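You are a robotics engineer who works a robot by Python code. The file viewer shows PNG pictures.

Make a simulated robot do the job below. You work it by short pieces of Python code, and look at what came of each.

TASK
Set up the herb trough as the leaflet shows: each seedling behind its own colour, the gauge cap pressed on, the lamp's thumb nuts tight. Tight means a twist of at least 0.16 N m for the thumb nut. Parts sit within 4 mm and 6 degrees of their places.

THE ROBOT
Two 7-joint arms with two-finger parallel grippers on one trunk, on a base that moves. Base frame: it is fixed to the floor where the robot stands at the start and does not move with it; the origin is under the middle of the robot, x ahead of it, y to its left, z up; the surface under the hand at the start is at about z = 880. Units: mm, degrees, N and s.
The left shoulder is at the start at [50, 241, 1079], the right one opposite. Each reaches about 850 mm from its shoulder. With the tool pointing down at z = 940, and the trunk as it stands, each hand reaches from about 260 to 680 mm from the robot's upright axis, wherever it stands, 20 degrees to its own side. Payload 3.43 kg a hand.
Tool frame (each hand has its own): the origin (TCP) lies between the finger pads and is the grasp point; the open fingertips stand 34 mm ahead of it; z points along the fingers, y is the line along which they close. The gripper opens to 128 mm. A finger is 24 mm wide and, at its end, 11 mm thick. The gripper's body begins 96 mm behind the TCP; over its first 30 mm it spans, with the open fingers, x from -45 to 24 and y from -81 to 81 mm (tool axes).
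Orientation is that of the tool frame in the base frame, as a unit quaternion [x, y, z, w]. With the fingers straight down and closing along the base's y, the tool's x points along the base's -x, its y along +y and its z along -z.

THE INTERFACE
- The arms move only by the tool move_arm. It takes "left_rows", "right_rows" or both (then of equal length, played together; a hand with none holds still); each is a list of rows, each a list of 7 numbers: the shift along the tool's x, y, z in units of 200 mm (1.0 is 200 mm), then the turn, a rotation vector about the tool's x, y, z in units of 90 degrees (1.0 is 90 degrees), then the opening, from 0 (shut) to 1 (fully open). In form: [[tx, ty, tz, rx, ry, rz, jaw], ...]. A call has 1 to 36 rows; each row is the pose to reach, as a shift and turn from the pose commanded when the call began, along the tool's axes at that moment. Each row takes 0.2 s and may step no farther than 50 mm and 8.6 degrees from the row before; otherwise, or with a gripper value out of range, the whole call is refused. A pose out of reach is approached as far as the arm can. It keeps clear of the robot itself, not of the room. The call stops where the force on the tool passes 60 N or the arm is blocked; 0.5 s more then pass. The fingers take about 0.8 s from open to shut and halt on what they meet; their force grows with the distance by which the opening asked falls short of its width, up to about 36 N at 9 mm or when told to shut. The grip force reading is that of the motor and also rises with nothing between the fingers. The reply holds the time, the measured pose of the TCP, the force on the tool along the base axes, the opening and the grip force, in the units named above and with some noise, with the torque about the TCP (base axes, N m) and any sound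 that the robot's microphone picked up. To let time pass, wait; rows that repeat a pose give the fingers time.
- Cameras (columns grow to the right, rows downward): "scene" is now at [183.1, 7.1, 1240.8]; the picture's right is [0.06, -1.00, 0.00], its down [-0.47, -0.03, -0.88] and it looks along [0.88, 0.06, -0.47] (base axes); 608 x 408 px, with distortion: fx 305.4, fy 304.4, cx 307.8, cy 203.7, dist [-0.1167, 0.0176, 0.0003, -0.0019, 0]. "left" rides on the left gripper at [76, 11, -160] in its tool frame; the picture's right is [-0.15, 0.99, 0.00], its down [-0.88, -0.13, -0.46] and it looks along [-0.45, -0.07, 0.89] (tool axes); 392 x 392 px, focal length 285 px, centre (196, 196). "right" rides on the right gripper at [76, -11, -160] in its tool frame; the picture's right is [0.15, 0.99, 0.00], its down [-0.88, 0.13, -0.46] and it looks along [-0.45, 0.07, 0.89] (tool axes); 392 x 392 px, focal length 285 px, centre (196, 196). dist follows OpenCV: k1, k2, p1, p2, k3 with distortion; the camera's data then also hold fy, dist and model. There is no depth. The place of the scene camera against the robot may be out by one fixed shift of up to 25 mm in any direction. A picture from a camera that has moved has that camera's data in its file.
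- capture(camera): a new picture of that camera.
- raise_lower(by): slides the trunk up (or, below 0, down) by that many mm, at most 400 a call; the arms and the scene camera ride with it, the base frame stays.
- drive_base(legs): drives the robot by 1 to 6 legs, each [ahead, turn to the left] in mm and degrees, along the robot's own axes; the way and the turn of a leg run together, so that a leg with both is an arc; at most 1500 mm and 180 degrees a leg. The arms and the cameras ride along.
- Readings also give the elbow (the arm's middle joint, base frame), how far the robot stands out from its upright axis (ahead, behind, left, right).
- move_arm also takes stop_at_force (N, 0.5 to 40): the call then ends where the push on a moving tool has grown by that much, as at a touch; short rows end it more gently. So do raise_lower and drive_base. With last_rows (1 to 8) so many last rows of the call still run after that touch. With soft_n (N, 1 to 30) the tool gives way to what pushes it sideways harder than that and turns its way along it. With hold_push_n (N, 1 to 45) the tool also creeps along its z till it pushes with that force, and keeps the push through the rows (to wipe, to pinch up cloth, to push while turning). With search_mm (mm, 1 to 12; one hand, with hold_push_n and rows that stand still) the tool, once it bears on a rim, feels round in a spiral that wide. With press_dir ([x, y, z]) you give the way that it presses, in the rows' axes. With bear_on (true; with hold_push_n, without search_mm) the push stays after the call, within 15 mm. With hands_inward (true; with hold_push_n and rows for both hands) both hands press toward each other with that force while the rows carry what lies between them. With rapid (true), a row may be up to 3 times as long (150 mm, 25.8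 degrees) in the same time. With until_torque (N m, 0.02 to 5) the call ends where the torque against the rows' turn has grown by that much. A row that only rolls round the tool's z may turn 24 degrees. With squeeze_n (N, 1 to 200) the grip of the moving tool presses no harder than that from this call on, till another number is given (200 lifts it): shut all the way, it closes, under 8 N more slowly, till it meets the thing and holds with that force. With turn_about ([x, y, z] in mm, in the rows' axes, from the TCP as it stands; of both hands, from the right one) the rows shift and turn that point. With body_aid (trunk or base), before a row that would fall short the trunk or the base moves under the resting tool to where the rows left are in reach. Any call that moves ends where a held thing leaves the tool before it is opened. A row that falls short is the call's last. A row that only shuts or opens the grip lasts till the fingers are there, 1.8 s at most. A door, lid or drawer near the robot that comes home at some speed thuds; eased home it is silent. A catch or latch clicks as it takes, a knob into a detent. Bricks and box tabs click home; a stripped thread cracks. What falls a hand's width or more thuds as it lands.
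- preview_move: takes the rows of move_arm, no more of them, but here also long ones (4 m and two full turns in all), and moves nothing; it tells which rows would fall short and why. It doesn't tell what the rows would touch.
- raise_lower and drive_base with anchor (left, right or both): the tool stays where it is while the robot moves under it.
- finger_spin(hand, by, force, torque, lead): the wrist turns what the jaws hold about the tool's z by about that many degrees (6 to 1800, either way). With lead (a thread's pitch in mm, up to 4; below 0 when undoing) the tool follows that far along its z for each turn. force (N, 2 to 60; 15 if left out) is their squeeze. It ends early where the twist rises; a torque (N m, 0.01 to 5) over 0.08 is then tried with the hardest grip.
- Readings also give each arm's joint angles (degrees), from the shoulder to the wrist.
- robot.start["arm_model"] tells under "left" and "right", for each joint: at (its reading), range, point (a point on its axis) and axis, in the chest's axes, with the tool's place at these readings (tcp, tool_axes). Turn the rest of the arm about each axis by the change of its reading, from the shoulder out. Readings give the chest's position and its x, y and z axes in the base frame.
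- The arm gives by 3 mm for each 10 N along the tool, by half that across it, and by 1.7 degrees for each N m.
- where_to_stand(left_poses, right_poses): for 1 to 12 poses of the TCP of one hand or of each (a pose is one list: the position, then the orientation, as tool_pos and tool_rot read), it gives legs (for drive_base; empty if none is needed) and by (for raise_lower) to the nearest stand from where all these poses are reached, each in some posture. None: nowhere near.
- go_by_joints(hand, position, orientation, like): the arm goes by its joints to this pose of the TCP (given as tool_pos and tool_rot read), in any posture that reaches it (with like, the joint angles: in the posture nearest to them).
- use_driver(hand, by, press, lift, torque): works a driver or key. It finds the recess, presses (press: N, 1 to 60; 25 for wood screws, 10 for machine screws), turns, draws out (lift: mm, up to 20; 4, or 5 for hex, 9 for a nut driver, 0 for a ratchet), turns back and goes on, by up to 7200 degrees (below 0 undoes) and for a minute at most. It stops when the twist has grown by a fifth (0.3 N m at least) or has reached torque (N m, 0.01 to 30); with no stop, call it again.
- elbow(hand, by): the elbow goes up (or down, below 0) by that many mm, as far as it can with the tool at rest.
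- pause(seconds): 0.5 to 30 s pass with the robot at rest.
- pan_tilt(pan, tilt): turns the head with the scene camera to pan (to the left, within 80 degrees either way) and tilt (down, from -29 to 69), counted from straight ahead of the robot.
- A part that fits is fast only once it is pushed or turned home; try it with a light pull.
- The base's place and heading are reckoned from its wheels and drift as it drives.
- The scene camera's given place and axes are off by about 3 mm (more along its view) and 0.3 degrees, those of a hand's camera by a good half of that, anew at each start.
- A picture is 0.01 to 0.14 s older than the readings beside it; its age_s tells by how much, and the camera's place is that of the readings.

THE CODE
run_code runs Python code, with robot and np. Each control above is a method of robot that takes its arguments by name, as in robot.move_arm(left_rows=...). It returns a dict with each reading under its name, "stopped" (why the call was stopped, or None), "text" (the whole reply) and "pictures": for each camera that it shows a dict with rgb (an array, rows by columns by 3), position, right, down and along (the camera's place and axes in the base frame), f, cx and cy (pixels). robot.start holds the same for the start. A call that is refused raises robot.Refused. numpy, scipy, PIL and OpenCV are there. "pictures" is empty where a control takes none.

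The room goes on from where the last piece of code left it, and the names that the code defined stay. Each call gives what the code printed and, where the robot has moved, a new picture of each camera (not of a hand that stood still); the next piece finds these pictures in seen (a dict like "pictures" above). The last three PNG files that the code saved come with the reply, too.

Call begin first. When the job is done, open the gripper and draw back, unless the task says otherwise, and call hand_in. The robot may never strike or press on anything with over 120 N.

Request:
begin()

```text
The code runs in /workdir/runs/start0.
time_s: 0.0
left_tool_pos: [492.0, 185.4, 1090.7]
left_tool_rot: [0.0, 1.0, 0.0, 0.0]
left_ft_force: [-0.5, -0.3, 0.2]
left_torque: [0.01, 0.02, -0.02]
left_grip_width: 127.9
left_gripper_force: 0.1
left_joint angles: [113.8, 30.1, -80.8, 74.9, -74.2, 115.2, -130.0]
left_elbow: [302.2, 380.9, 1194.7]
right_tool_pos: [393.1, -199.6, 1174.3]
right_tool_rot: [0.0, 1.0, 0.0, -0.001]
right_ft_force: [-0.4, -0.6, 0.0]
right_torque: [-0.03, -0.02, 0.03]
right_grip_width: 128.0
right_gripper_force: 0.1
right_joint angles: [137.6, 36.3, -95.5, 84.6, -52.0, 115.2, -124.8]
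right_elbow: [227.3, -409.4, 1271.1]
trunk travel left (down, up): [-250.0, 151.0]
robot x, y, heading: [3.5, -2.0, 0.2]
stands out: [539.0, 280.0, 447.0, 474.0]
chest position: [0.0, 0.4, 1078.4]
chest axes: [[1.0, 0.0, 0.0], [0.0, 1.0, 0.0], [0.0, 0.0, 1.0]]
head pan, tilt: [3.6, 27.8]
at 0 s; pictures: scene, right, left
```

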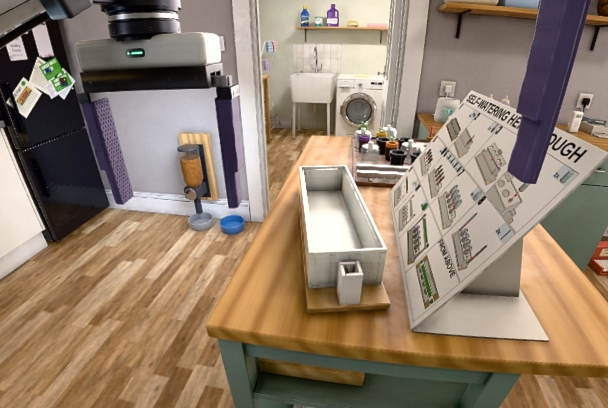

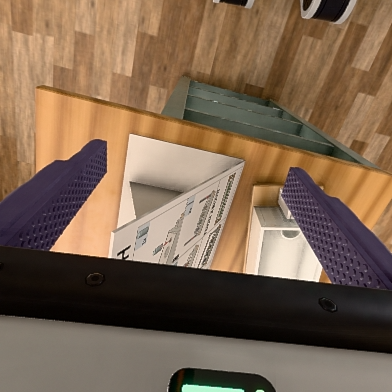

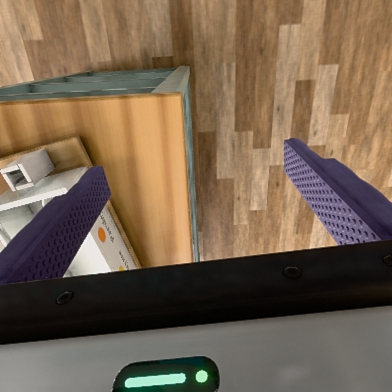

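```python
import cv2, json
from PIL import Image
print(robot.start.keys())
print(robot.start['text'])
print(json.dumps(robot.start['arm_model'], default=lambda o: o.tolist() if hasattr(o,'tolist') else str(o)))
for k,v in robot.start['pictures'].items():
    print(k, {kk:(vv if kk!='rgb' else vv.shape) for kk,vv in v.items()})
def save(p,name,scale=2,crop=None):
    im=p['rgb'] if isinstance(p,dict) else p
    if crop: im=im[crop[1]:crop[3],crop[0]:crop[2]]
    im=cv2.resize(im,None,fx=scale,fy=scale,interpolation=cv2.INTER_CUBIC)
    Image.fromarray(im).save(name)
save(robot.start['pictures']['scene'],'a.png',3,(280,60,608,360))
print([m for m in dir(robot) if not m.startswith('_')])
```

```text
dict_keys(['stopped', 'text', 'time_s', 'left_tool_pos', 'left_tool_rot', 'left_ft_force', 'left_torque', 'left_grip_width', 'left_gripper_force', 'left_joint angles', 'left_elbow', 'right_tool_pos', 'right_tool_rot', 'right_ft_force', 'right_torque', 'right_grip_width', 'right_gripper_force', 'right_joint angles', 'right_elbow', 'trunk travel left (down, up)', 'robot x, y, heading', 'stands out', 'chest position', 'chest axes', 'head pan, tilt', 'pictures', 'arm_model'])
time_s: 0.0
left_tool_pos: [492.0, 185.4, 1090.7]
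left_tool_rot: [0.0, 1.0, 0.0, 0.0]
left_ft_force: [-0.5, -0.3, 0.2]
left_torque: [0.01, 0.02, -0.02]
left_grip_width: 127.9
left_gripper_force: 0.1
left_joint angles: [113.8, 30.1, -80.8, 74.9, -74.2, 115.2, -130.0]
left_elbow: [302.2, 380.9, 1194.7]
right_tool_pos: [393.1, -199.6, 1174.3]
right_tool_rot: [0.0, 1.0, 0.0, -0.001]
right_ft_force: [-0.4, -0.6, 0.0]
right_torque: [-0.03, -0.02, 0.03]
right_grip_width: 128.0
right_gripper_force: 0.1
right_joint angles: [137.6, 36.3, -95.5, 84.6, -52.0, 115.2, -124.8]
right_elbow: [227.3, -409.4, 1271.1]
trunk travel left (down, up): [-250.0, 151.0]
robot x, y, heading: [3.5, -2.0, 0.2]
stands out: [539.0, 280.0, 447.0, 474.0]
chest position: [0.0, 0.4, 1078.4]
chest axes: [[1.0, 0.0, 0.0], [0.0, 1.0, 0.0], [0.0, 0.0, 1.0]]
head pan, tilt: [3.6, 27.8]
{"left": {"at": [113.83, 30.15, -80.8, 74.93, -74.17, 115.16, -129.96], "range": [[-66.0, 170.0], [-23.0, 147.0], [-147.0, 147.0], [2.0, 144.0], [-164.0, 164.0], [-115.0, 115.0], [-172.0, 172.0]], "point": [[50.0, 176.8, 0.0], [50.0, 241.2, 0.0], [123.6, 287.9, 32.5], [303.0, 379.8, 115.3], [372.0, 327.3, 161.0], [490.6, 185.8, 247.9], [490.6, 185.8, 192.9]], "axis": [[0.0, -1.0, 0.0], [-0.4041, 0.0, 0.9147], [-0.791, -0.5022, -0.3494], [0.4723, -0.1383, -0.8705], [-0.5811, 0.6937, -0.4255], [0.7664, 0.6423, 0.0005], [-0.0006, 0.0, 1.0]], "slides": [false, false, false, false, false, false, false], "tcp": [490.7, 185.8, 11.9], "tool_axes": [[-1.0, -0.0001, -0.0006], [-0.0001, 1.0, 0.0], [0.0006, 0.0, -1.0]]}, "right": {"at": [137.63, 36.34, -95.46, 84.62, -51.96, 115.16, -124.8], "range": [[-66.0, 170.0], [-23.0, 147.0], [-147.0, 147.0], [2.0, 144.0], [-164.0, 164.0], [-115.0, 115.0], [-172.0, 172.0]], "point": [[50.0, -176.7, 0.0], [50.0, -241.1, 0.0], [100.5, -296.3, 55.3], [227.7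, -408.8, 191.9], [287.2, -350.8, 243.9], [392.6, -199.3, 330.8], [392.6, -199.2, 275.8]], "axis": [[0.0, -1.0, 0.0], [0.7388, 0.0, -0.674], [0.5429, -0.5925, 0.5951], [-0.6974, 0.0767, 0.7126], [0.5167, 0.7428, 0.4258], [-0.8209, 0.5711, 0.0], [0.0004, 0.0005, -1.0]], "slides": [false, false, false, false, false, false, false], "tcp": [392.7, -199.2, 94.8], "tool_axes": [[-1.0, 0.0004, -0.0004], [0.0004, 1.0, 0.0005], [0.0004, 0.0005, -1.0]]}}
scene {'position': array([ 183.1,    7.1, 1240.8]), 'right': array([ 0.0622, -0.9981,  0.    ]), 'down': array([-0.4661, -0.0291, -0.8843]), 'along': array([ 0.8826,  0.055 , -0.467 ]), 'f': 305.4, 'cx': 307.8, 'cy': 203.7, 'fy': 304.4, 'dist': array([-0.1167,  0.0176,  0.0003, -0.0019,  0.    ]), 'model': 'radial', 'age_s': 0.026, 'rgb': (408, 608, 3)}
right {'position': array([ 316.3, -209.9, 1333.6]), 'right': array([-1.466e-01,  9.892e-01,  2.000e-04]), 'down': array([0.8793, 0.1302, 0.458 ]), 'along': array([ 0.4531,  0.0674, -0.8889]), 'f': 285.0, 'cx': 196.0, 'cy': 196.0, 'age_s': 0.041, 'rgb': (392, 392, 3)}
left {'position': array([ 414.9,  197.1, 1250.7]), 'right': array([1.465e-01, 9.892e-01, 2.000e-04]), 'down': array([ 0.8799, -0.1304,  0.4568]), 'along': array([ 0.4519, -0.0667, -0.8896]), 'f': 285.0, 'cx': 196.0, 'cy': 196.0, 'age_s': 0.042, 'rgb': (392, 392, 3)}
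['Refused', 'start']
at 0 s; pictures: a.png
```

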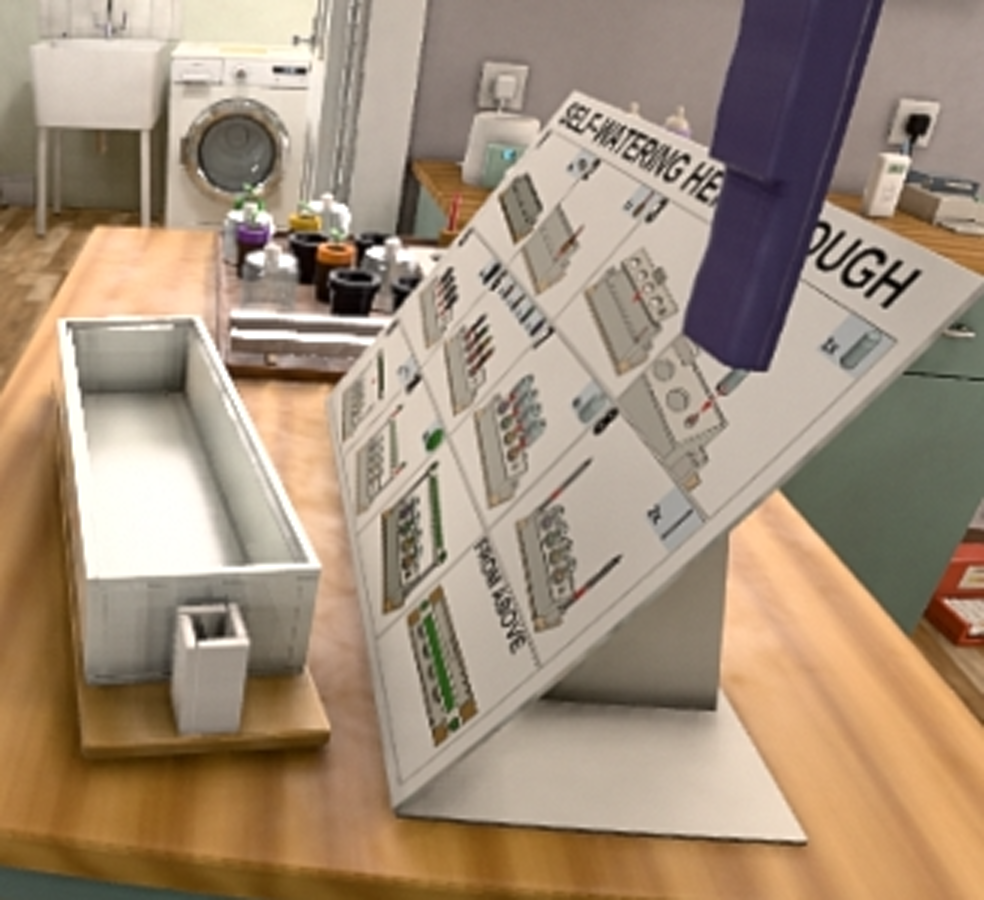

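```python
from scipy.spatial.transform import Rotation as Rot
def cap(c):
    r=robot.capture(camera=c)
    return r['pictures'][c]
def ray(p,u,v):
    f=p['f']; fy=p.get('fy',f)
    if 'dist' in p and p['dist'] is not None:
        K=np.array([[f,0,p['cx']],[0,fy,p['cy']],[0,0,1.]])
        xy=cv2.undistortPointsIter(np.array([[[u,v]]],float),K,np.array(p['dist'],float),None,None,(cv2.TERM_CRITERIA_COUNT|cv2.TERM_CRITERIA_EPS,50,1e-9))[0,0]
    else:
        xy=((u-p['cx'])/f,(v-p['cy'])/fy)
    d=xy[0]*np.array(p['right'])+xy[1]*np.array(p['down'])+np.array(p['along'])
    return np.array(p['position'],float),d/np.linalg.norm(d)
def onz(p,u,v,z):
    o,d=ray(p,u,v); return o+d*(z-o[2])/d[2]
def proj(p,X):
    X=np.atleast_2d(np.array(X,float))-p['position']
    c=np.stack([X@p['right'],X@p['down'],X@p['along']],1)
    x=c[:,0]/c[:,2]; y=c[:,1]/c[:,2]
    if 'dist' in p and p['dist'] is not None:
        k1,k2,p1,p2,k3=p['dist']; r2=x*x+y*y; g=1+k1*r2+k2*r2**2+k3*r2**3
        x,y=x*g+2*p1*x*y+p2*(r2+2*x*x), y*g+p1*(r2+2*y*y)+2*p2*x*y
    return np.stack([x*p['f']+p['cx'],y*p.get('fy',p['f'])+p['cy']],1)
def tri(obs):
    A=np.zeros((3,3));b=np.zeros(3);rs=[]
    for p,u,v in obs:
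        o,d=ray(p,u,v);M=np.eye(3)-np.outer(d,d);A+=M;b+=M@o;rs.append((o,M))
    X=np.linalg.solve(A,b)
    return X,[round(float(np.linalg.norm(M@(X-o))),1) for o,M in rs]
np.set_printoptions(precision=1,suppress=True,linewidth=160)
s0=robot.start['pictures']['scene']
for n,uv in dict(c1=(207,327),c2=(311,137),c3=(600,370),trough1=(307,311),trough2=(390,308)).items(): print(n,onz(s0,*uv,880))
pics=[]
for pan,tilt in [(75,35),(40,35),(-40,30),(-78,35)]:
    robot.pan_tilt(pan=pan,tilt=tilt); pics.append(cap('scene'))
im=np.vstack([np.hstack([pics[0]['rgb'],pics[1]['rgb']]),np.hstack([pics[2]['rgb'],pics[3]['rgb']])])
Image.fromarray(im).save('a.png')
r=robot.pan_tilt(pan=20,tilt=30)
```

```text
c1 [470.7 171.9 880. ]
c2 [1490.6   74.5  880. ]
c3 [ 410.7 -373.5  880. ]
trough1 [512.8  28.8 880. ]
trough2 [ 524.9 -100.   880. ]
at 9 s; pictures: scene, a.png
```

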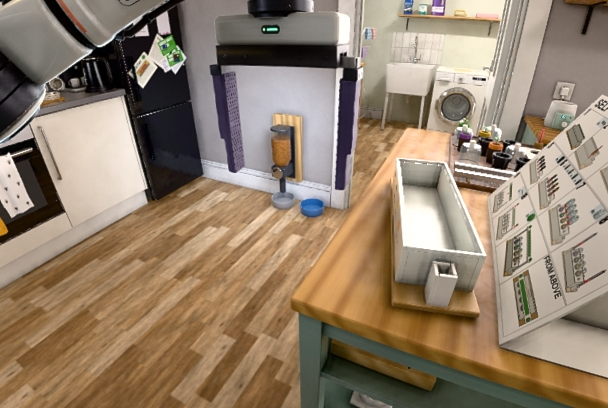

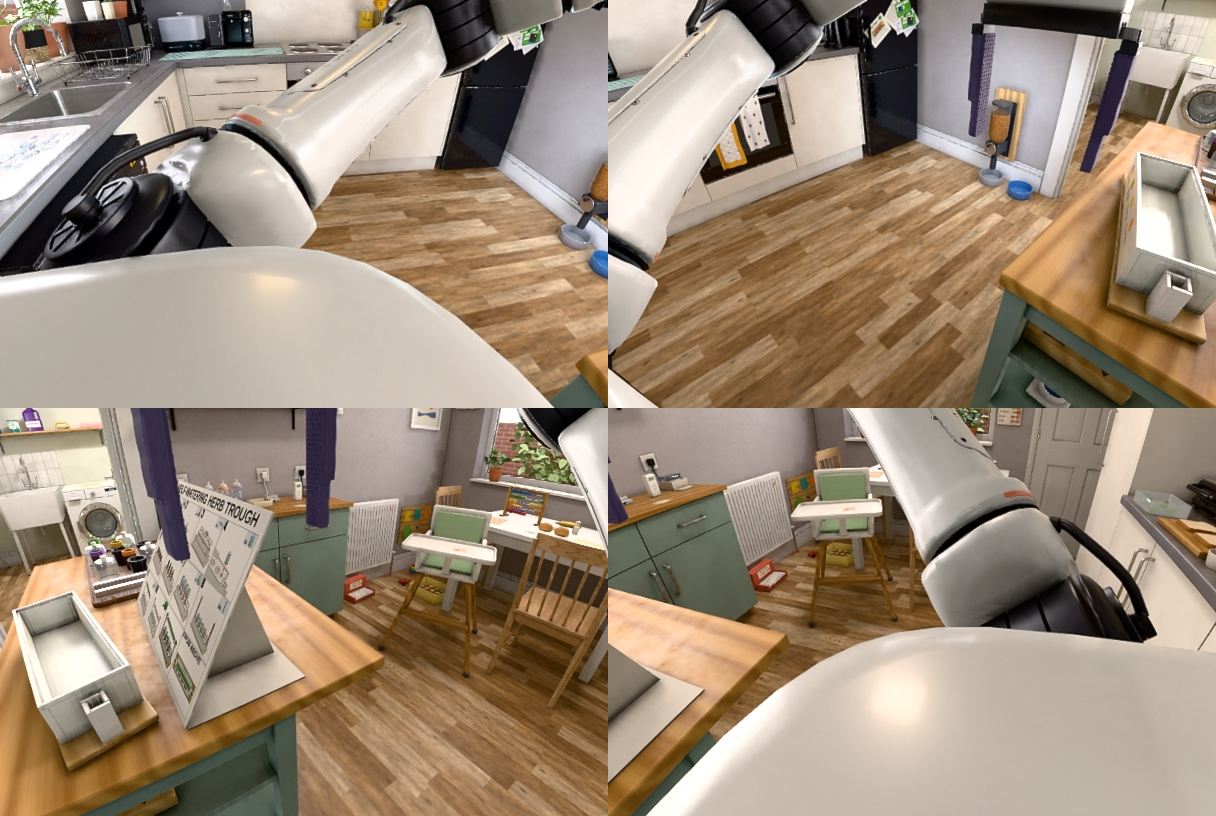

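```python
p=pics[0]
for n,uv,z in [('sinkedge',(65,190),900),('sinkedge2',(175,68),900),('cab foot',(345,175),0),('fridge',(440,168),0),('wall',(500,168),0),('bowl',(575,240),0)]: print(n,onz(p,*uv,z))
p=pics[1]
for n,uv,z in [('oven',(80,232),0),('fridge',(260,165),0),('bowl',(410,195),0),('corner',(392,277),880),('far',(540,122),880)]: print(n,onz(p,*uv,z))
p=pics[3]
for n,uv,z in [('counter',(512,97),900),('counter',(600,200),900),('tab',(180,225),880)]: print(n,onz(p,*uv,z))
p=pics[2]
for n,uv,z in [('tabcorner',(384,250),880),('leaf',(187,320),880),('leafbase',(305,270),880)]: print(n,onz(p,*uv,z))
print(tri([(pics[2],265,108),(s0,608,153)]), tri([(pics[2],176,73),(s0,471,91)]))
```

```text
sinkedge [-274.9  743.1  900. ]
sinkedge2 [-173.2 2112.   900. ]
cab foot [ 950.5 2117.3    0. ]
fridge [1804.5 2028.4    0. ]
wall [2370.  1896.6    0. ]
bowl [2139.6  945.4    0. ]
oven [ 285.2 2133.8    0. ]
fridge [1677.2 1891.9    0. ]
bowl [2071.5  692.8    0. ]
corner [467.2 169.9 880. ]
far [1499.1   70.4  880. ]
counter [ -513.2 -1546.1   900. ]
counter [-424.4 -708.3  900. ]
tab [ 410.7 -474.4  880. ]
tabcorner [ 406.9 -467.6  880. ]
leaf [ 485.1 -121.2  880. ]
leafbase [ 460.3 -320.3  880. ]
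(array([ 424. , -239.6, 1170.4]), [1.5, 1.5]) (array([ 818.2, -280.5, 1171.7]), [0.6, 0.6])
at 9 s; pictures: none, as the robot has not moved
```

```python
r=robot.raise_lower(by=120); print(r['stopped'])
r=robot.drive_base(legs=[[50,0],[0,80],[820,0]]); print(r['text'])
r=robot.pan_tilt(pan=-60,tilt=35)
```

```text
None
time_s: 19.2
left_tool_pos: [103.7, 1318.9, 1210.0]
left_tool_rot: [-0.637, 0.771, 0.001, 0.002]
left_ft_force: [0.7, -1.3, 0.0]
left_torque: [0.02, -0.02, 0.01]
left_grip_width: 127.9
left_gripper_force: 0.0
left_joint angles: [113.9, 29.9, -80.7, 74.6, -74.2, 115.3, -130.1]
left_elbow: [-122.8, 1173.1, 1312.5]
right_tool_pos: [462.3, 1150.2, 1293.4]
right_tool_rot: [-0.638, 0.77, 0.0, 0.0]
right_ft_force: [-0.8, -0.3, 0.3]
right_torque: [0.04, 0.0, -0.02]
right_grip_width: 128.0
right_gripper_force: 0.0
right_joint angles: [137.5, 36.2, -95.2, 84.3, -52.0, 115.4, -124.8]
right_elbow: [640.0, 951.3, 1386.5]
trunk travel left (down, up): [-369.0, 33.0]
robot x, y, heading: [196.8, 802.9, 79.0]
stands out: [538.0, 280.0, 446.0, 473.0]
chest position: [192.1, 802.1, 1198.0]
chest axes: [[0.187, 0.9824, 0.0006], [-0.9824, 0.187, 0.0], [-0.0001, -0.0006, 1.0]]
head pan, tilt: [19.9, 30.0]
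at 21 s; pictures: scene, right, left
```

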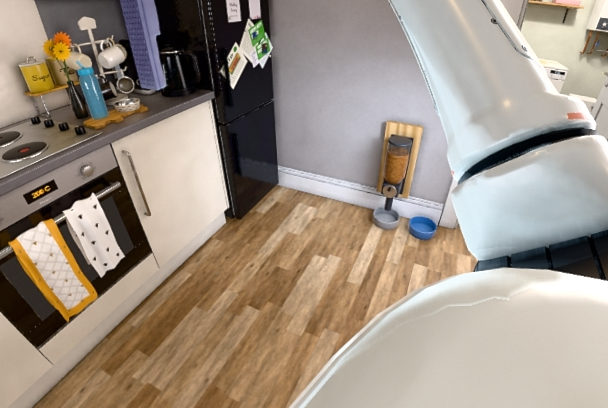

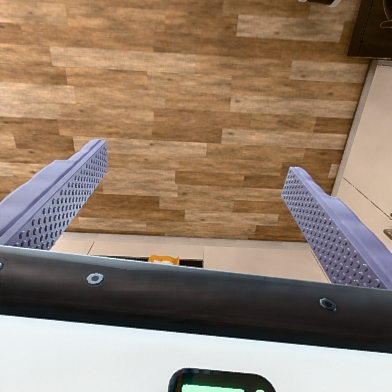

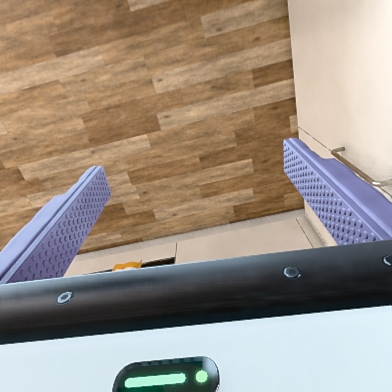

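```python
r=robot.drive_base(legs=[[0,-85],[740,0],[0,-89.5]]); print(r['text'])
r=robot.pan_tilt(pan=0,tilt=35)
```

```text
time_s: 32.5
left_tool_pos: [1052.3, 206.5, 1210.0]
left_tool_rot: [0.753, 0.658, 0.0, 0.001]
left_ft_force: [0.9, -0.6, -0.5]
left_torque: [0.0, -0.04, -0.01]
left_grip_width: 127.9
left_gripper_force: 0.0
left_joint angles: [113.9, 29.8, -80.7, 74.6, -74.2, 115.4, -130.0]
left_elbow: [1269.6, 365.8, 1315.7]
right_tool_pos: [684.6, 355.7, 1293.0]
right_tool_rot: [0.753, 0.658, -0.001, 0.0]
right_ft_force: [-0.6, -0.7, 0.8]
right_torque: [-0.02, -0.01, -0.02]
right_grip_width: 128.0
right_gripper_force: 0.1
right_joint angles: [137.5, 36.3, -95.0, 84.5, -52.0, 115.4, -124.7]
right_elbow: [499.2, 546.6, 1391.9]
trunk travel left (down, up): [-369.0, 33.0]
robot x, y, heading: [934.3, 714.8, -97.8]
stands out: [539.0, 280.0, 446.0, 474.0]
chest position: [935.4, 717.6, 1197.1]
chest axes: [[-0.1334, -0.9911, 0.0], [0.9911, -0.1334, 0.0001], [-0.0001, 0.0, 1.0]]
head pan, tilt: [-60.1, 34.9]
at 34 s; pictures: scene, right, left
```

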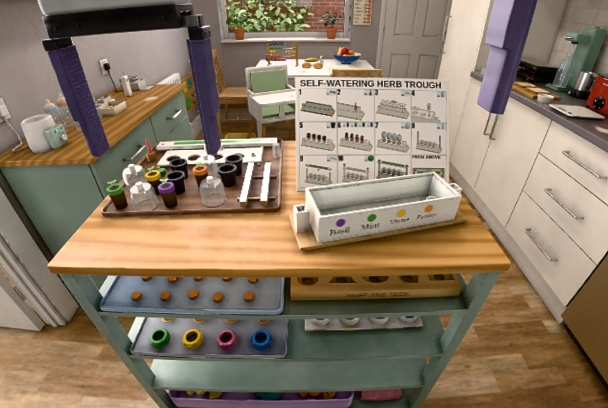

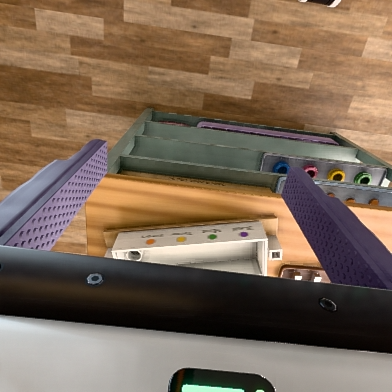

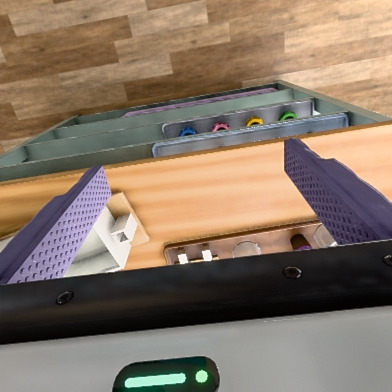

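```python
p=seen['scene']
save(p,'a.png',5,(285,70,475,260))
save(p,'b.png',5,(90,125,295,225))
for n,uv in dict(c1=(48,266),c2=(510,263),tray1=(100,213),tray2=(283,208),tr1=(300,249),tr2=(466,218)).items(): print(n,onz(p,*uv,880))
```

```text
c1 [1421.6   41.6  880. ]
c2 [413.  164.2 880. ]
tray1 [1379.5 -152.   880. ]
tray2 [ 887.9 -109.4  880. ]
tr1 [861.5  50.5 880. ]
tr2 [425.2  -1.4 880. ]
at 34 s; pictures: a.png, b.png
```

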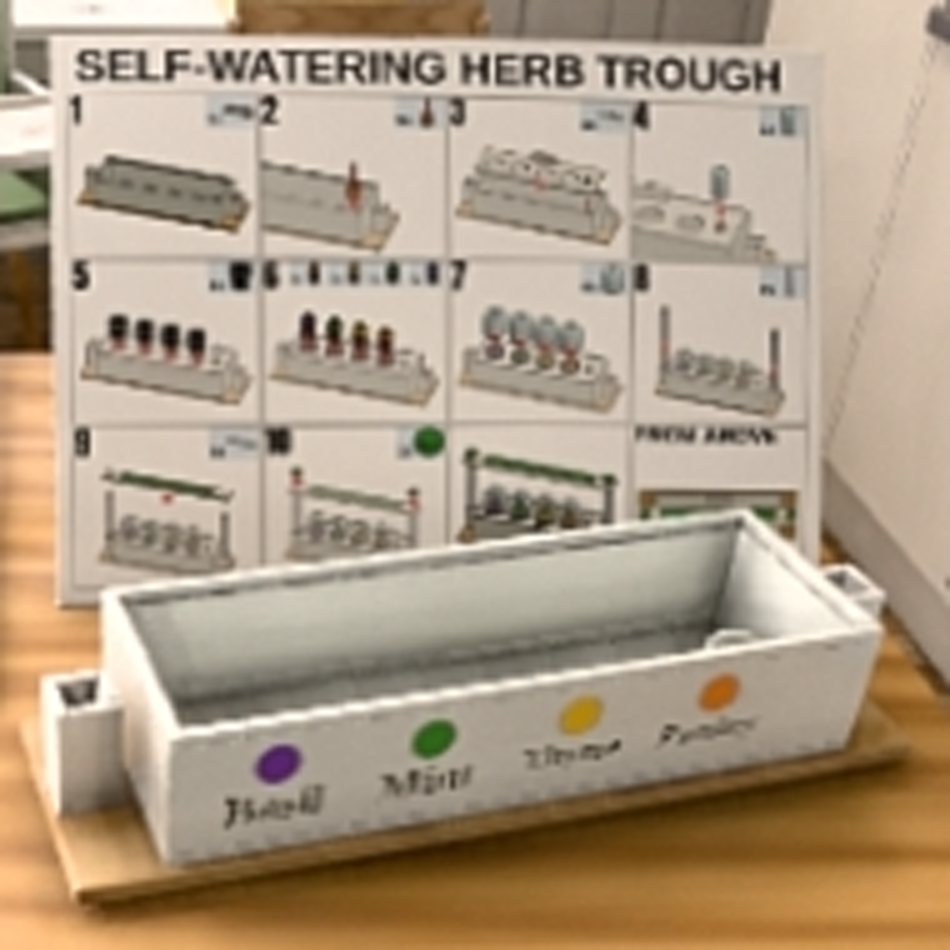

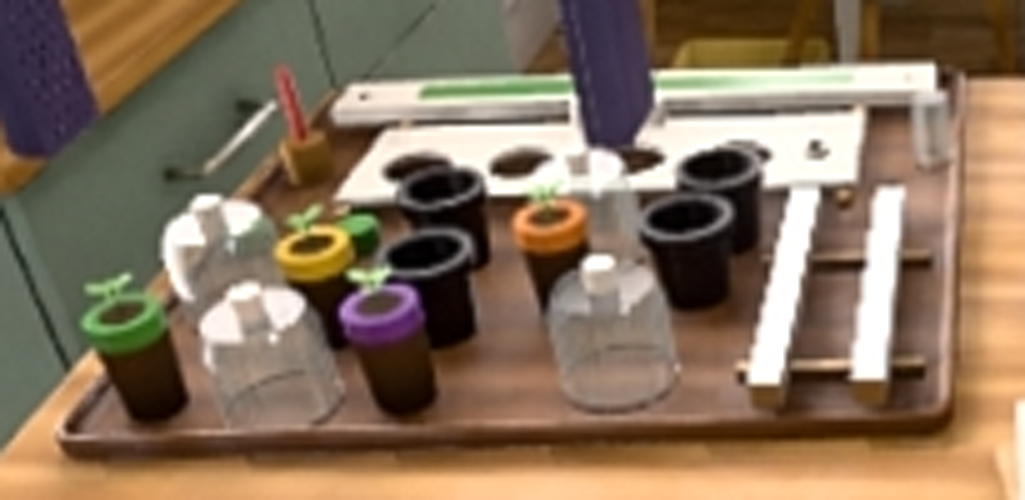

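```python
r=robot.drive_base(legs=[[0,0.9],[230,0]]); print(r['text'])
ST=dict(r)
# work frame W: x into the table, y to the left, origin on the table's front edge
WH=np.radians(-96.9); WO=np.array([861.,110.,0.])
RW=Rot.from_euler('z',WH).as_matrix()
def toW(P): return (np.array(P,float)-WO)@RW
def toB(P): return np.array(P,float)@RW.T+WO
def picW(p):
    q=dict(p); q['position']=toW(p['position'])
    for k in('right','down','along'): q[k]=np.array(p[k])@RW
    return q
def upd(r):
    for k,v in r.items():
        if k!='pictures': ST[k]=v
    return r
def capW(c):
    r=upd(robot.capture(camera=c)); q=picW(r['pictures'][c]); q['cam']=c
    if c!='scene': q['tool']=pose(c)
    return q
def pose(h):
    return toW(ST[h+'_tool_pos']), RW.T@Rot.from_quat(ST[h+'_tool_rot']).as_matrix()
def force(h): return np.array(ST[h+'_ft_force'])@RW
def torque(h): return np.array(ST[h+'_torque'])@RW
RD=np.diag([-1.,1,-1])
def ori(yaw=0,pitch=0,roll=0):
    # yaw about W z; pitch>0 swings the fingers forward (+x of yawed frame); roll>0 swings them to the left
    return (Rot.from_euler('z',yaw,degrees=True)*Rot.from_euler('y',-pitch,degrees=True)*Rot.from_euler('x',roll,degrees=True)).as_matrix()@RD
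def basepose():
    x,y,h=ST['robot x, y, heading']; P=toW([x,y,0]); return P[0],P[1],h-np.degrees(WH)
print(basepose(),pose('left'),pose('right'))
r=upd(robot.pan_tilt(pan=0,tilt=45))
```

```text
time_s: 36.6
left_tool_pos: [1032.6, -22.1, 1211.1]
left_tool_rot: [0.748, 0.664, 0.0, 0.0]
left_ft_force: [-0.9, 0.3, -0.1]
left_torque: [0.0, 0.02, -0.03]
left_grip_width: 127.9
left_gripper_force: 0.0
left_joint angles: [113.9, 29.9, -80.7, 74.6, -74.2, 115.3, -130.0]
left_elbow: [1246.6, 144.3, 1313.8]
right_tool_pos: [663.9, 121.2, 1292.5]
right_tool_rot: [0.747, 0.664, 0.0, -0.001]
right_ft_force: [-1.3, 0.1, -0.8]
right_torque: [0.0, -0.01, 0.0]
right_grip_width: 128.0
right_gripper_force: 0.0
right_joint angles: [137.5, 36.3, -95.0, 84.4, -52.1, 115.5, -124.7]
right_elbow: [475.2, 308.2, 1387.8]
trunk travel left (down, up): [-369.0, 33.0]
robot x, y, heading: [905.4, 485.6, -96.9]
stands out: [539.0, 280.0, 446.0, 474.0]
chest position: [907.1, 487.5, 1197.5]
chest axes: [[-0.1166, -0.9932, -0.0004], [0.9932, -0.1166, 0.0], [0.0, -0.0004, 1.0]]
head pan, tilt: [-0.1, 34.9]
(np.float64(-378.21373327295817), np.float64(-1.0449706846261289), np.float64(0.0)) (array([ 110.5,  186.2, 1211.1]), array([[-1., -0.,  0.],
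       [-0.,  1.,  0.],
       [ 0.,  0., -1.]])) (array([  12.6, -197. , 1292.5]), array([[-1., -0., -0.],
       [-0.,  1., -0.],
       [ 0., -0., -1.]]))
at 38 s; pictures: scene, right, left
```

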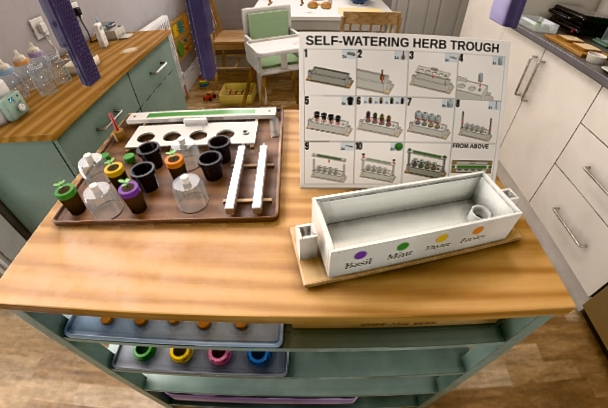

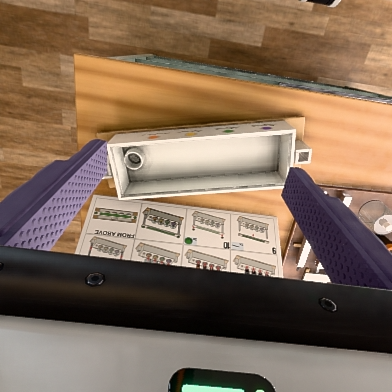

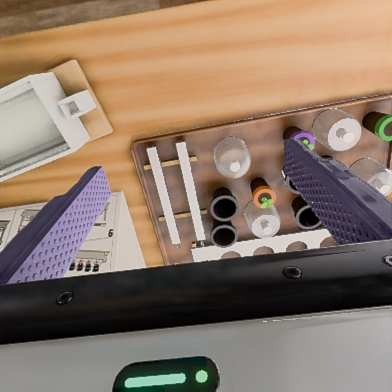

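```python
CMD={}   # last commanded pose per hand (W frame)
JAW={'left':1.0,'right':1.0}
def mkrows(h,targets,jaw=None,step=40.,astep=7.5,base=None,hold=0):
    P0,R0=base if base is not None else pose(h)
    rows=[];Pp,Rp=P0,R0
    j=JAW[h] if jaw is None else jaw
    for P,R in targets:
        P=np.array(P,float); R=Rp if R is None else R
        rv=Rot.from_matrix(Rp.T@R).as_rotvec()
        n=int(max(1,np.ceil(np.linalg.norm(P-Pp)/step),np.ceil(np.degrees(np.linalg.norm(rv))/astep)))
        for i in range(1,n+1):
            Pi=Pp+(P-Pp)*i/n; Ri=Rp@Rot.from_rotvec(rv*i/n).as_matrix()
            rows.append(list(R0.T@(Pi-P0)/200)+list(np.degrees(Rot.from_matrix(R0.T@Ri).as_rotvec())/90)+[j])
        Pp,Rp=P,R
    rows+= [rows[-1]]*hold
    return [[float(x) for x in r] for r in rows]
def ypr(R):
    e=Rot.from_matrix(R@RD).as_euler('ZYX',degrees=True); return np.array([e[0],-e[1],e[2]])
def show(h,r=None):
    P,R=pose(h)
    print(h,'P',P,'ypr',ypr(R),'F',force(h),'T',np.round(torque(h),2).tolist(),'w',ST[h+'_grip_width'],'gf',ST[h+'_gripper_force'],'| stop:',None if r is None else r['stopped'])
def extra(r):
    keys=('time_s','left_','right_','trunk travel','robot x','stands out','chest ','head pan')
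    t=[l for l in r['text'].split('\n') if not l.startswith(keys)]
    if t: print('   ',t)
def mv(h,P,R=None,jaw=None,via=(),step=40.,astep=7.5,hold=0,quiet=False,**kw):
    rows=mkrows(h,list(via)+[(P,R)],jaw,step,astep,hold=hold)
    assert len(rows)<=36,len(rows)
    if jaw is not None: JAW[h]=jaw
    r=upd(robot.move_arm(**{h+'_rows':rows},**kw))
    if not quiet or r['stopped']: show(h,r)
    extra(r)
    return r
def prev(h,P,R=None,via=()):
    rows=mkrows(h,list(via)+[(P,R)],None,60,12)
    r=robot.preview_move(**{h+'_rows':rows}); print(r['text']); return r
p=picW(seen['scene']); P1=p
for n,uv in dict(bl=(301,187),c1=(0,310),c2=(575,312),trayFL=(52,222),trayFR=(280,220),trayBR=(284,108),b1=(304,290),b2=(524,238),b3=(290,228)).items(): print(n,onz(p,*uv,880))
print(onz(p,300,33,1172),onz(p,511,40,1172))
prev('right',[200,-200,1080],ori(0,50))
```

```text
bl [288.6  16.6 880. ]
c1 [-21.1 523.2 880. ]
c2 [ -18.9 -446.1  880. ]
trayFL [180.6 542.5 880. ]
trayFR [190.9  56.2 880. ]
trayBR [655.3  75.6 880. ]
b1 [ 37.2   7.2 880. ]
b2 [ 141.2 -427.4  880. ]
b3 [170.2  35.6 880. ]
[ 380.4   15.5 1172. ] [ 400.6 -397.2 1172. ]
every row is in reach
at 38 s; pictures: scene
```

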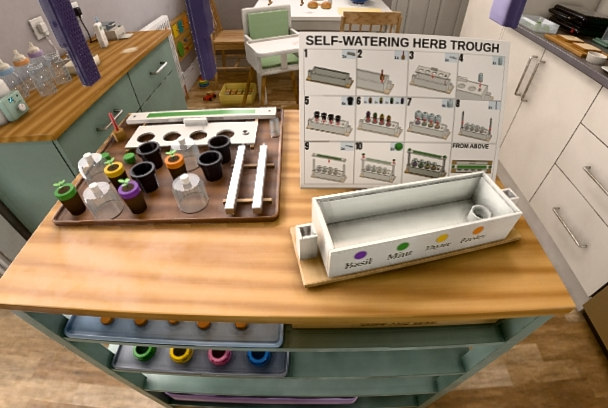

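```python
mv('right',[220,-190,1120],ori(0,50),via=[([120,-195,1250],ori(0,30))])
a=capW('right')
def saveh(p,name,scale=3,crop=None):
    im=p['rgb']
    if crop: im=im[crop[1]:crop[3],crop[0]:crop[2]]
    im=cv2.resize(im[::-1,::-1].copy(),None,fx=scale,fy=scale,interpolation=cv2.INTER_CUBIC); Image.fromarray(im).save(name)
saveh(a,'a.png',3,(0,0,392,270))
```

```text
right P [ 220.3 -188.7 1121.1] ypr [-0.1 50.1  0.2] F [0.3 0.3 0. ] T [-0.04, -0.01, -0.03] w 128.0 gf 0.1 | stop: None
    ["right joints allow a turn about the tool's z of: [320.0, -80.0]"]
at 40 s; pictures: scene, right, a.png
```

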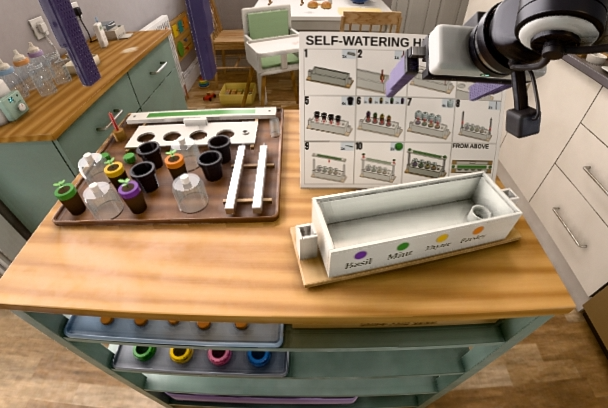

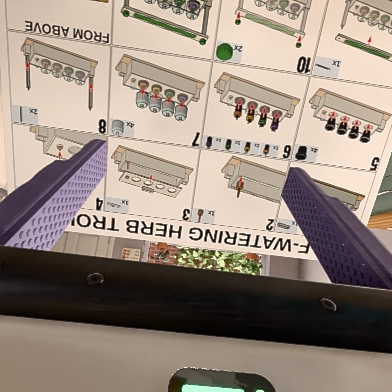

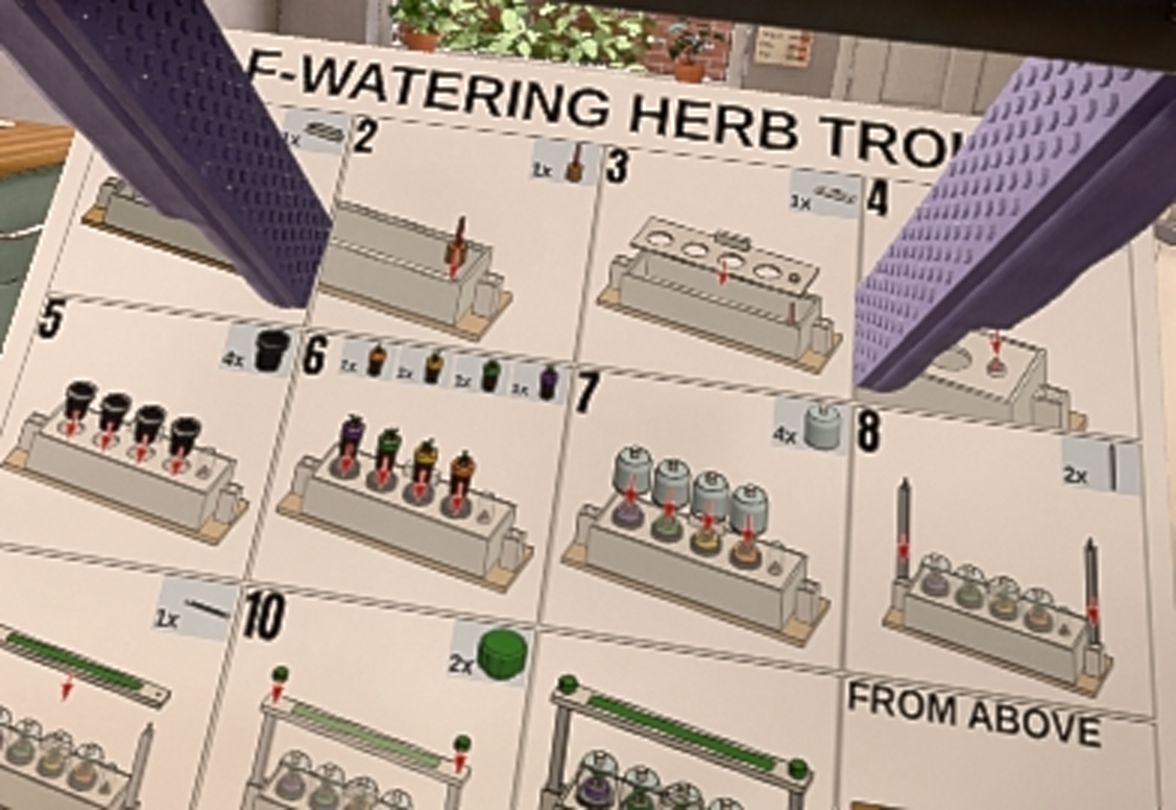

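```python
def rect(p,O,U,V,w,h,s=3):
    # image of the plane O+u*U+v*V, s px per mm
    uu,vv=np.meshgrid(np.arange(int(w*s))/s,np.arange(int(h*s))/s)
    X=np.array(O,float)+uu.reshape(-1,1)*np.array(U,float)+vv.reshape(-1,1)*np.array(V,float)
    m=proj(p,X).astype(np.float32)
    return cv2.remap(p['rgb'],m[:,0].reshape(uu.shape),m[:,1].reshape(uu.shape),cv2.INTER_CUBIC)
LO=np.array([385,20,1172.]);LU=np.array([0.02,-1,0]);LV=np.array([-0.33,0,-0.944])
L=[]
for P in ([290,-90,1125],[290,-290,1125],[255,-290,1030],[255,-190,1030],[255,-90,1030]):
    mv('right',P,ori(0,50 if P[2]>1100 else 42),quiet=True); L.append(capW('right'))
mv('right',[200,-190,1150],ori(0,40))
a=rect(L[0],LO,LU,LV,220,230,3.5);b=rect(L[1],LO+200*LU,LU,LV,220,230,3.5)
Image.fromarray(np.hstack([a,b])).save('a.png')
a=rect(L[4],LO+120*LV,LU,LV,220,200,3.5);b=rect(L[2],LO+200*LU+120*LV,LU,LV,220,200,3.5)
Image.fromarray(np.hstack([a,b])).save('b.png')
```

```text
["right joints allow a turn about the tool's z of: [310.0, -70.0]"]
    ["right joints allow a turn about the tool's z of: [310.0, -50.0]"]
    ["right joints allow a turn about the tool's z of: [310.0, -60.0]"]
    ["right joints allow a turn about the tool's z of: [320.0, -70.0]"]
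    ["right joints allow a turn about the tool's z of: [310.0, -80.0]"]
right P [ 199.9 -193.7 1149.9] ypr [ 0.2 40.5  0.5] F [ 0.4 -0.1 -0.7] T [0.0, 0.0, 0.03] w 128.0 gf 0.0 | stop: None
    ["right joints allow a turn about the tool's z of: [290.0, -50.0]"]
at 48 s; pictures: scene, right, a.png, b.png
```

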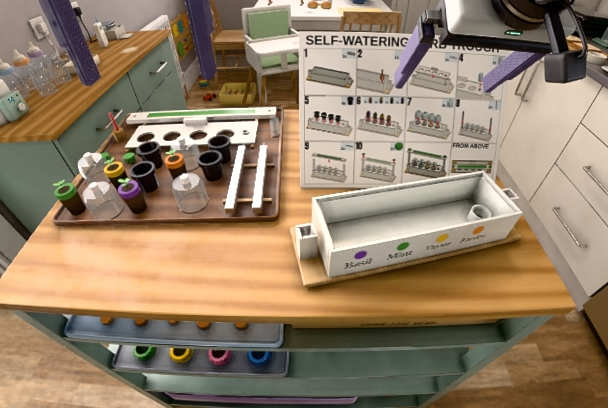

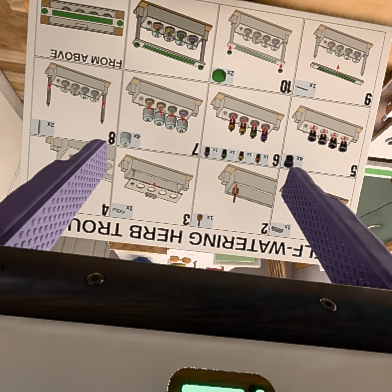

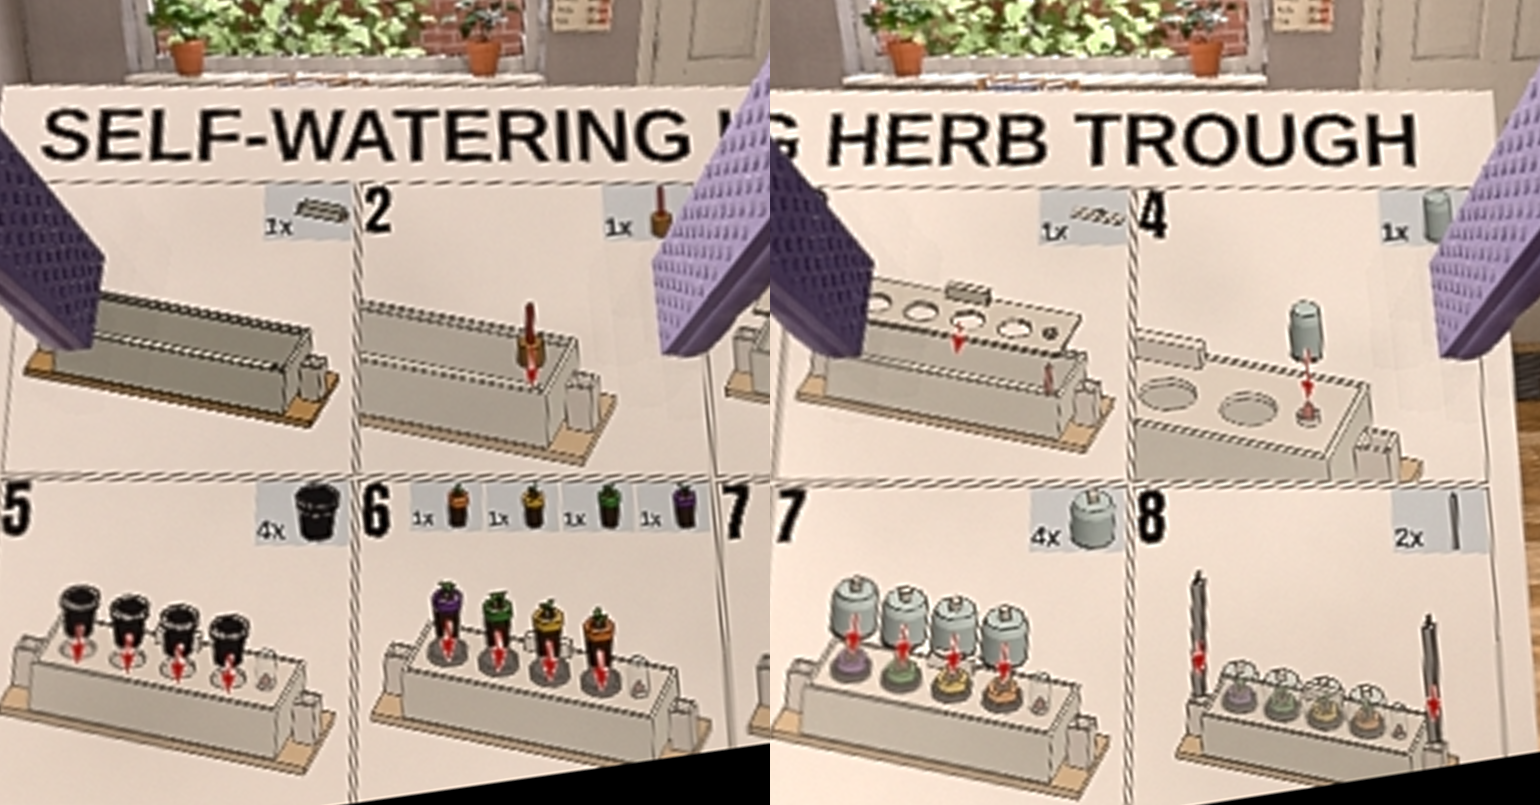

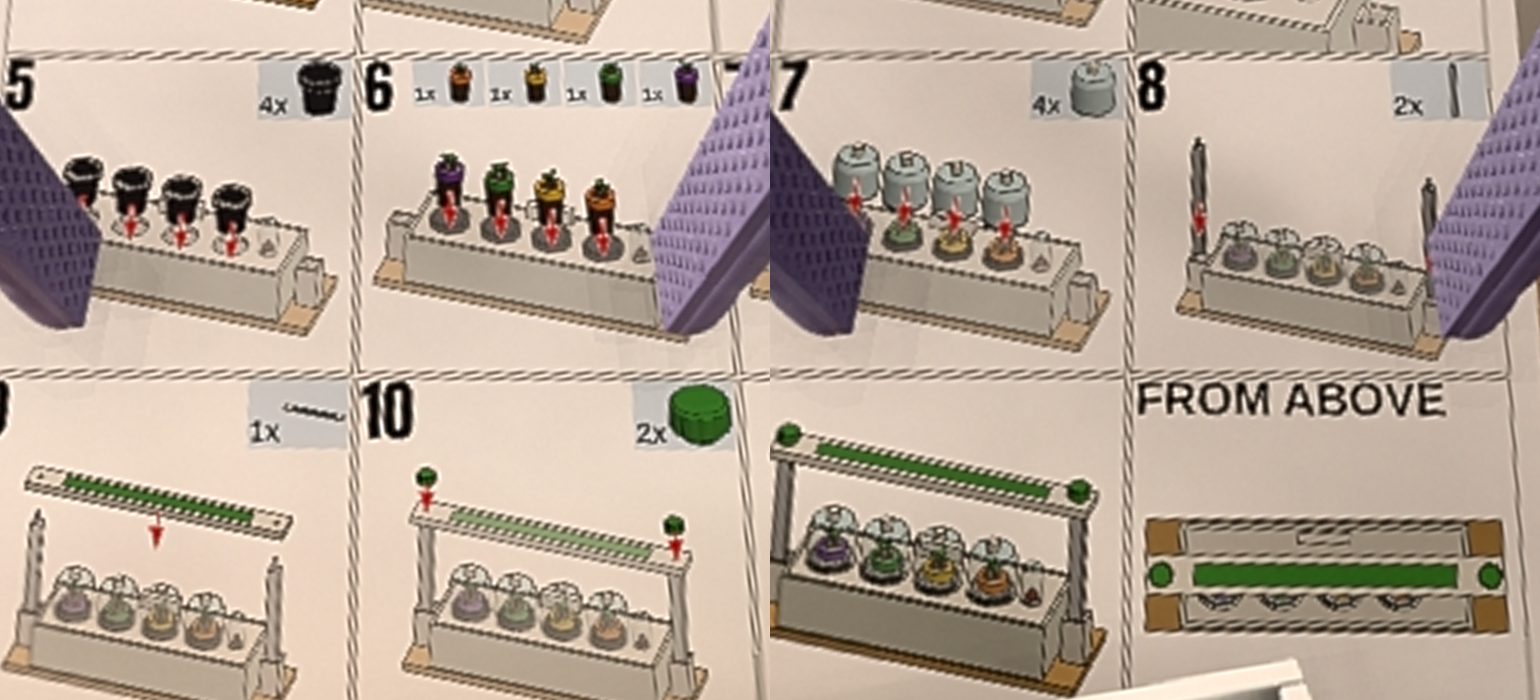

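```python
def extra(r):
    keys=('time_s','left_','right_','trunk travel','robot x','stands out','chest ','head pan','right joints allow','left joints allow')
    t=[l for l in r['text'].split('\n') if not l.startswith(keys)]
    if t: print('   ',t)
mv('right',[100,-230,1180],ori(0,10))
T=[]
for P,pt in (([270,200,1100],5),([270,400,1100],5),([380,400,1090],30),([400,200,1090],30)):
    mv('left',P,ori(0,pt)); T.append(capW('left'))
def top(p,x0,x1,y0,y1,z,s=3,grid=50):
    im=rect(p,[x1,y1,z],[0,-1,0],[-1,0,0],y1-y0,x1-x0,s)
    if grid:
        for x in range(int(np.ceil(x0/grid))*grid,int(x1)+1,grid):
            v=int((x1-x)*s); cv2.line(im,(0,v),(12,v),(0,255,255),1); cv2.putText(im,str(x),(14,v+4),0,0.4,(0,255,255),1)
        for y in range(int(np.ceil(y0/grid))*grid,int(y1)+1,grid):
            u=int((y1-y)*s); cv2.line(im,(u,0),(u,12),(0,255,255),1); cv2.putText(im,str(y),(u-12,24),0,0.4,(0,255,255),1)
    return im
def sv(name,*ims):
    h=max(i.shape[0] for i in ims)
    Image.fromarray(np.hstack([np.pad(i,((0,h-i.shape[0]),(0,0),(0,0))) for i in ims])).save(name)
def up(p,s=2,crop=(0,0,392,280)):
    im=p['rgb'][crop[1]:crop[3],crop[0]:crop[2]]
    return cv2.resize(im[::-1,::-1].copy(),None,fx=s,fy=s,interpolation=cv2.INTER_CUBIC)
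sv('a.png',up(T[1]),up(T[0])); sv('b.png',up(T[2]),up(T[3]))
```

```text
right P [ 100.7 -226.6 1182.2] ypr [-0.   9.7 -0.1] F [ 0.  -0.2  0. ] T [0.01, 0.04, 0.01] w 128.0 gf 0.0 | stop: None
left P [ 267.7  201.6 1099.1] ypr [ 0.3  4.9 -0.2] F [ 0.3 -0.3  0.1] T [0.03, 0.0, 0.0] w 127.9 gf 0.2 | stop: None
left P [ 269.9  318.4 1099.1] ypr [-0.2  5.1  0.1] F [ 0.6 -0.3  0.3] T [-0.0, 0.01, 0.02] w 127.9 gf 0.1 | stop: None
    ['left hand out of reach, approached as far as the arm can: row 4 (row 4: joint 7 at its end (1 is at the shoulder); short by 41.0 mm and 0.0 degrees)']
left P [ 278.5  325.6 1098.9] ypr [0.1 7.5 0.2] F [ 0.5  0.8 -0.1] T [0.04, -0.01, 0.01] w 127.9 gf 0.1 | stop: None
    ['left hand out of reach, approached as far as the arm can: row 1 (row 1: joint 7 at its end (1 is at the shoulder); short by 24.0 mm and 4.0 degrees)']
left P [ 367.9  228.5 1090.6] ypr [ 0.3 24.8  0. ] F [-0.4  0.9 -0.4] T [-0.01, -0.01, 0.0] w 127.9 gf 0.1 | stop: None
    ['left hand out of reach, approached as far as the arm can: row 4 (row 4: joint 7 at its end (1 is at the shoulder); short by 8.0 mm and 1.0 degrees)']
at 54 s; pictures: scene, right, left, a.png, b.png
```

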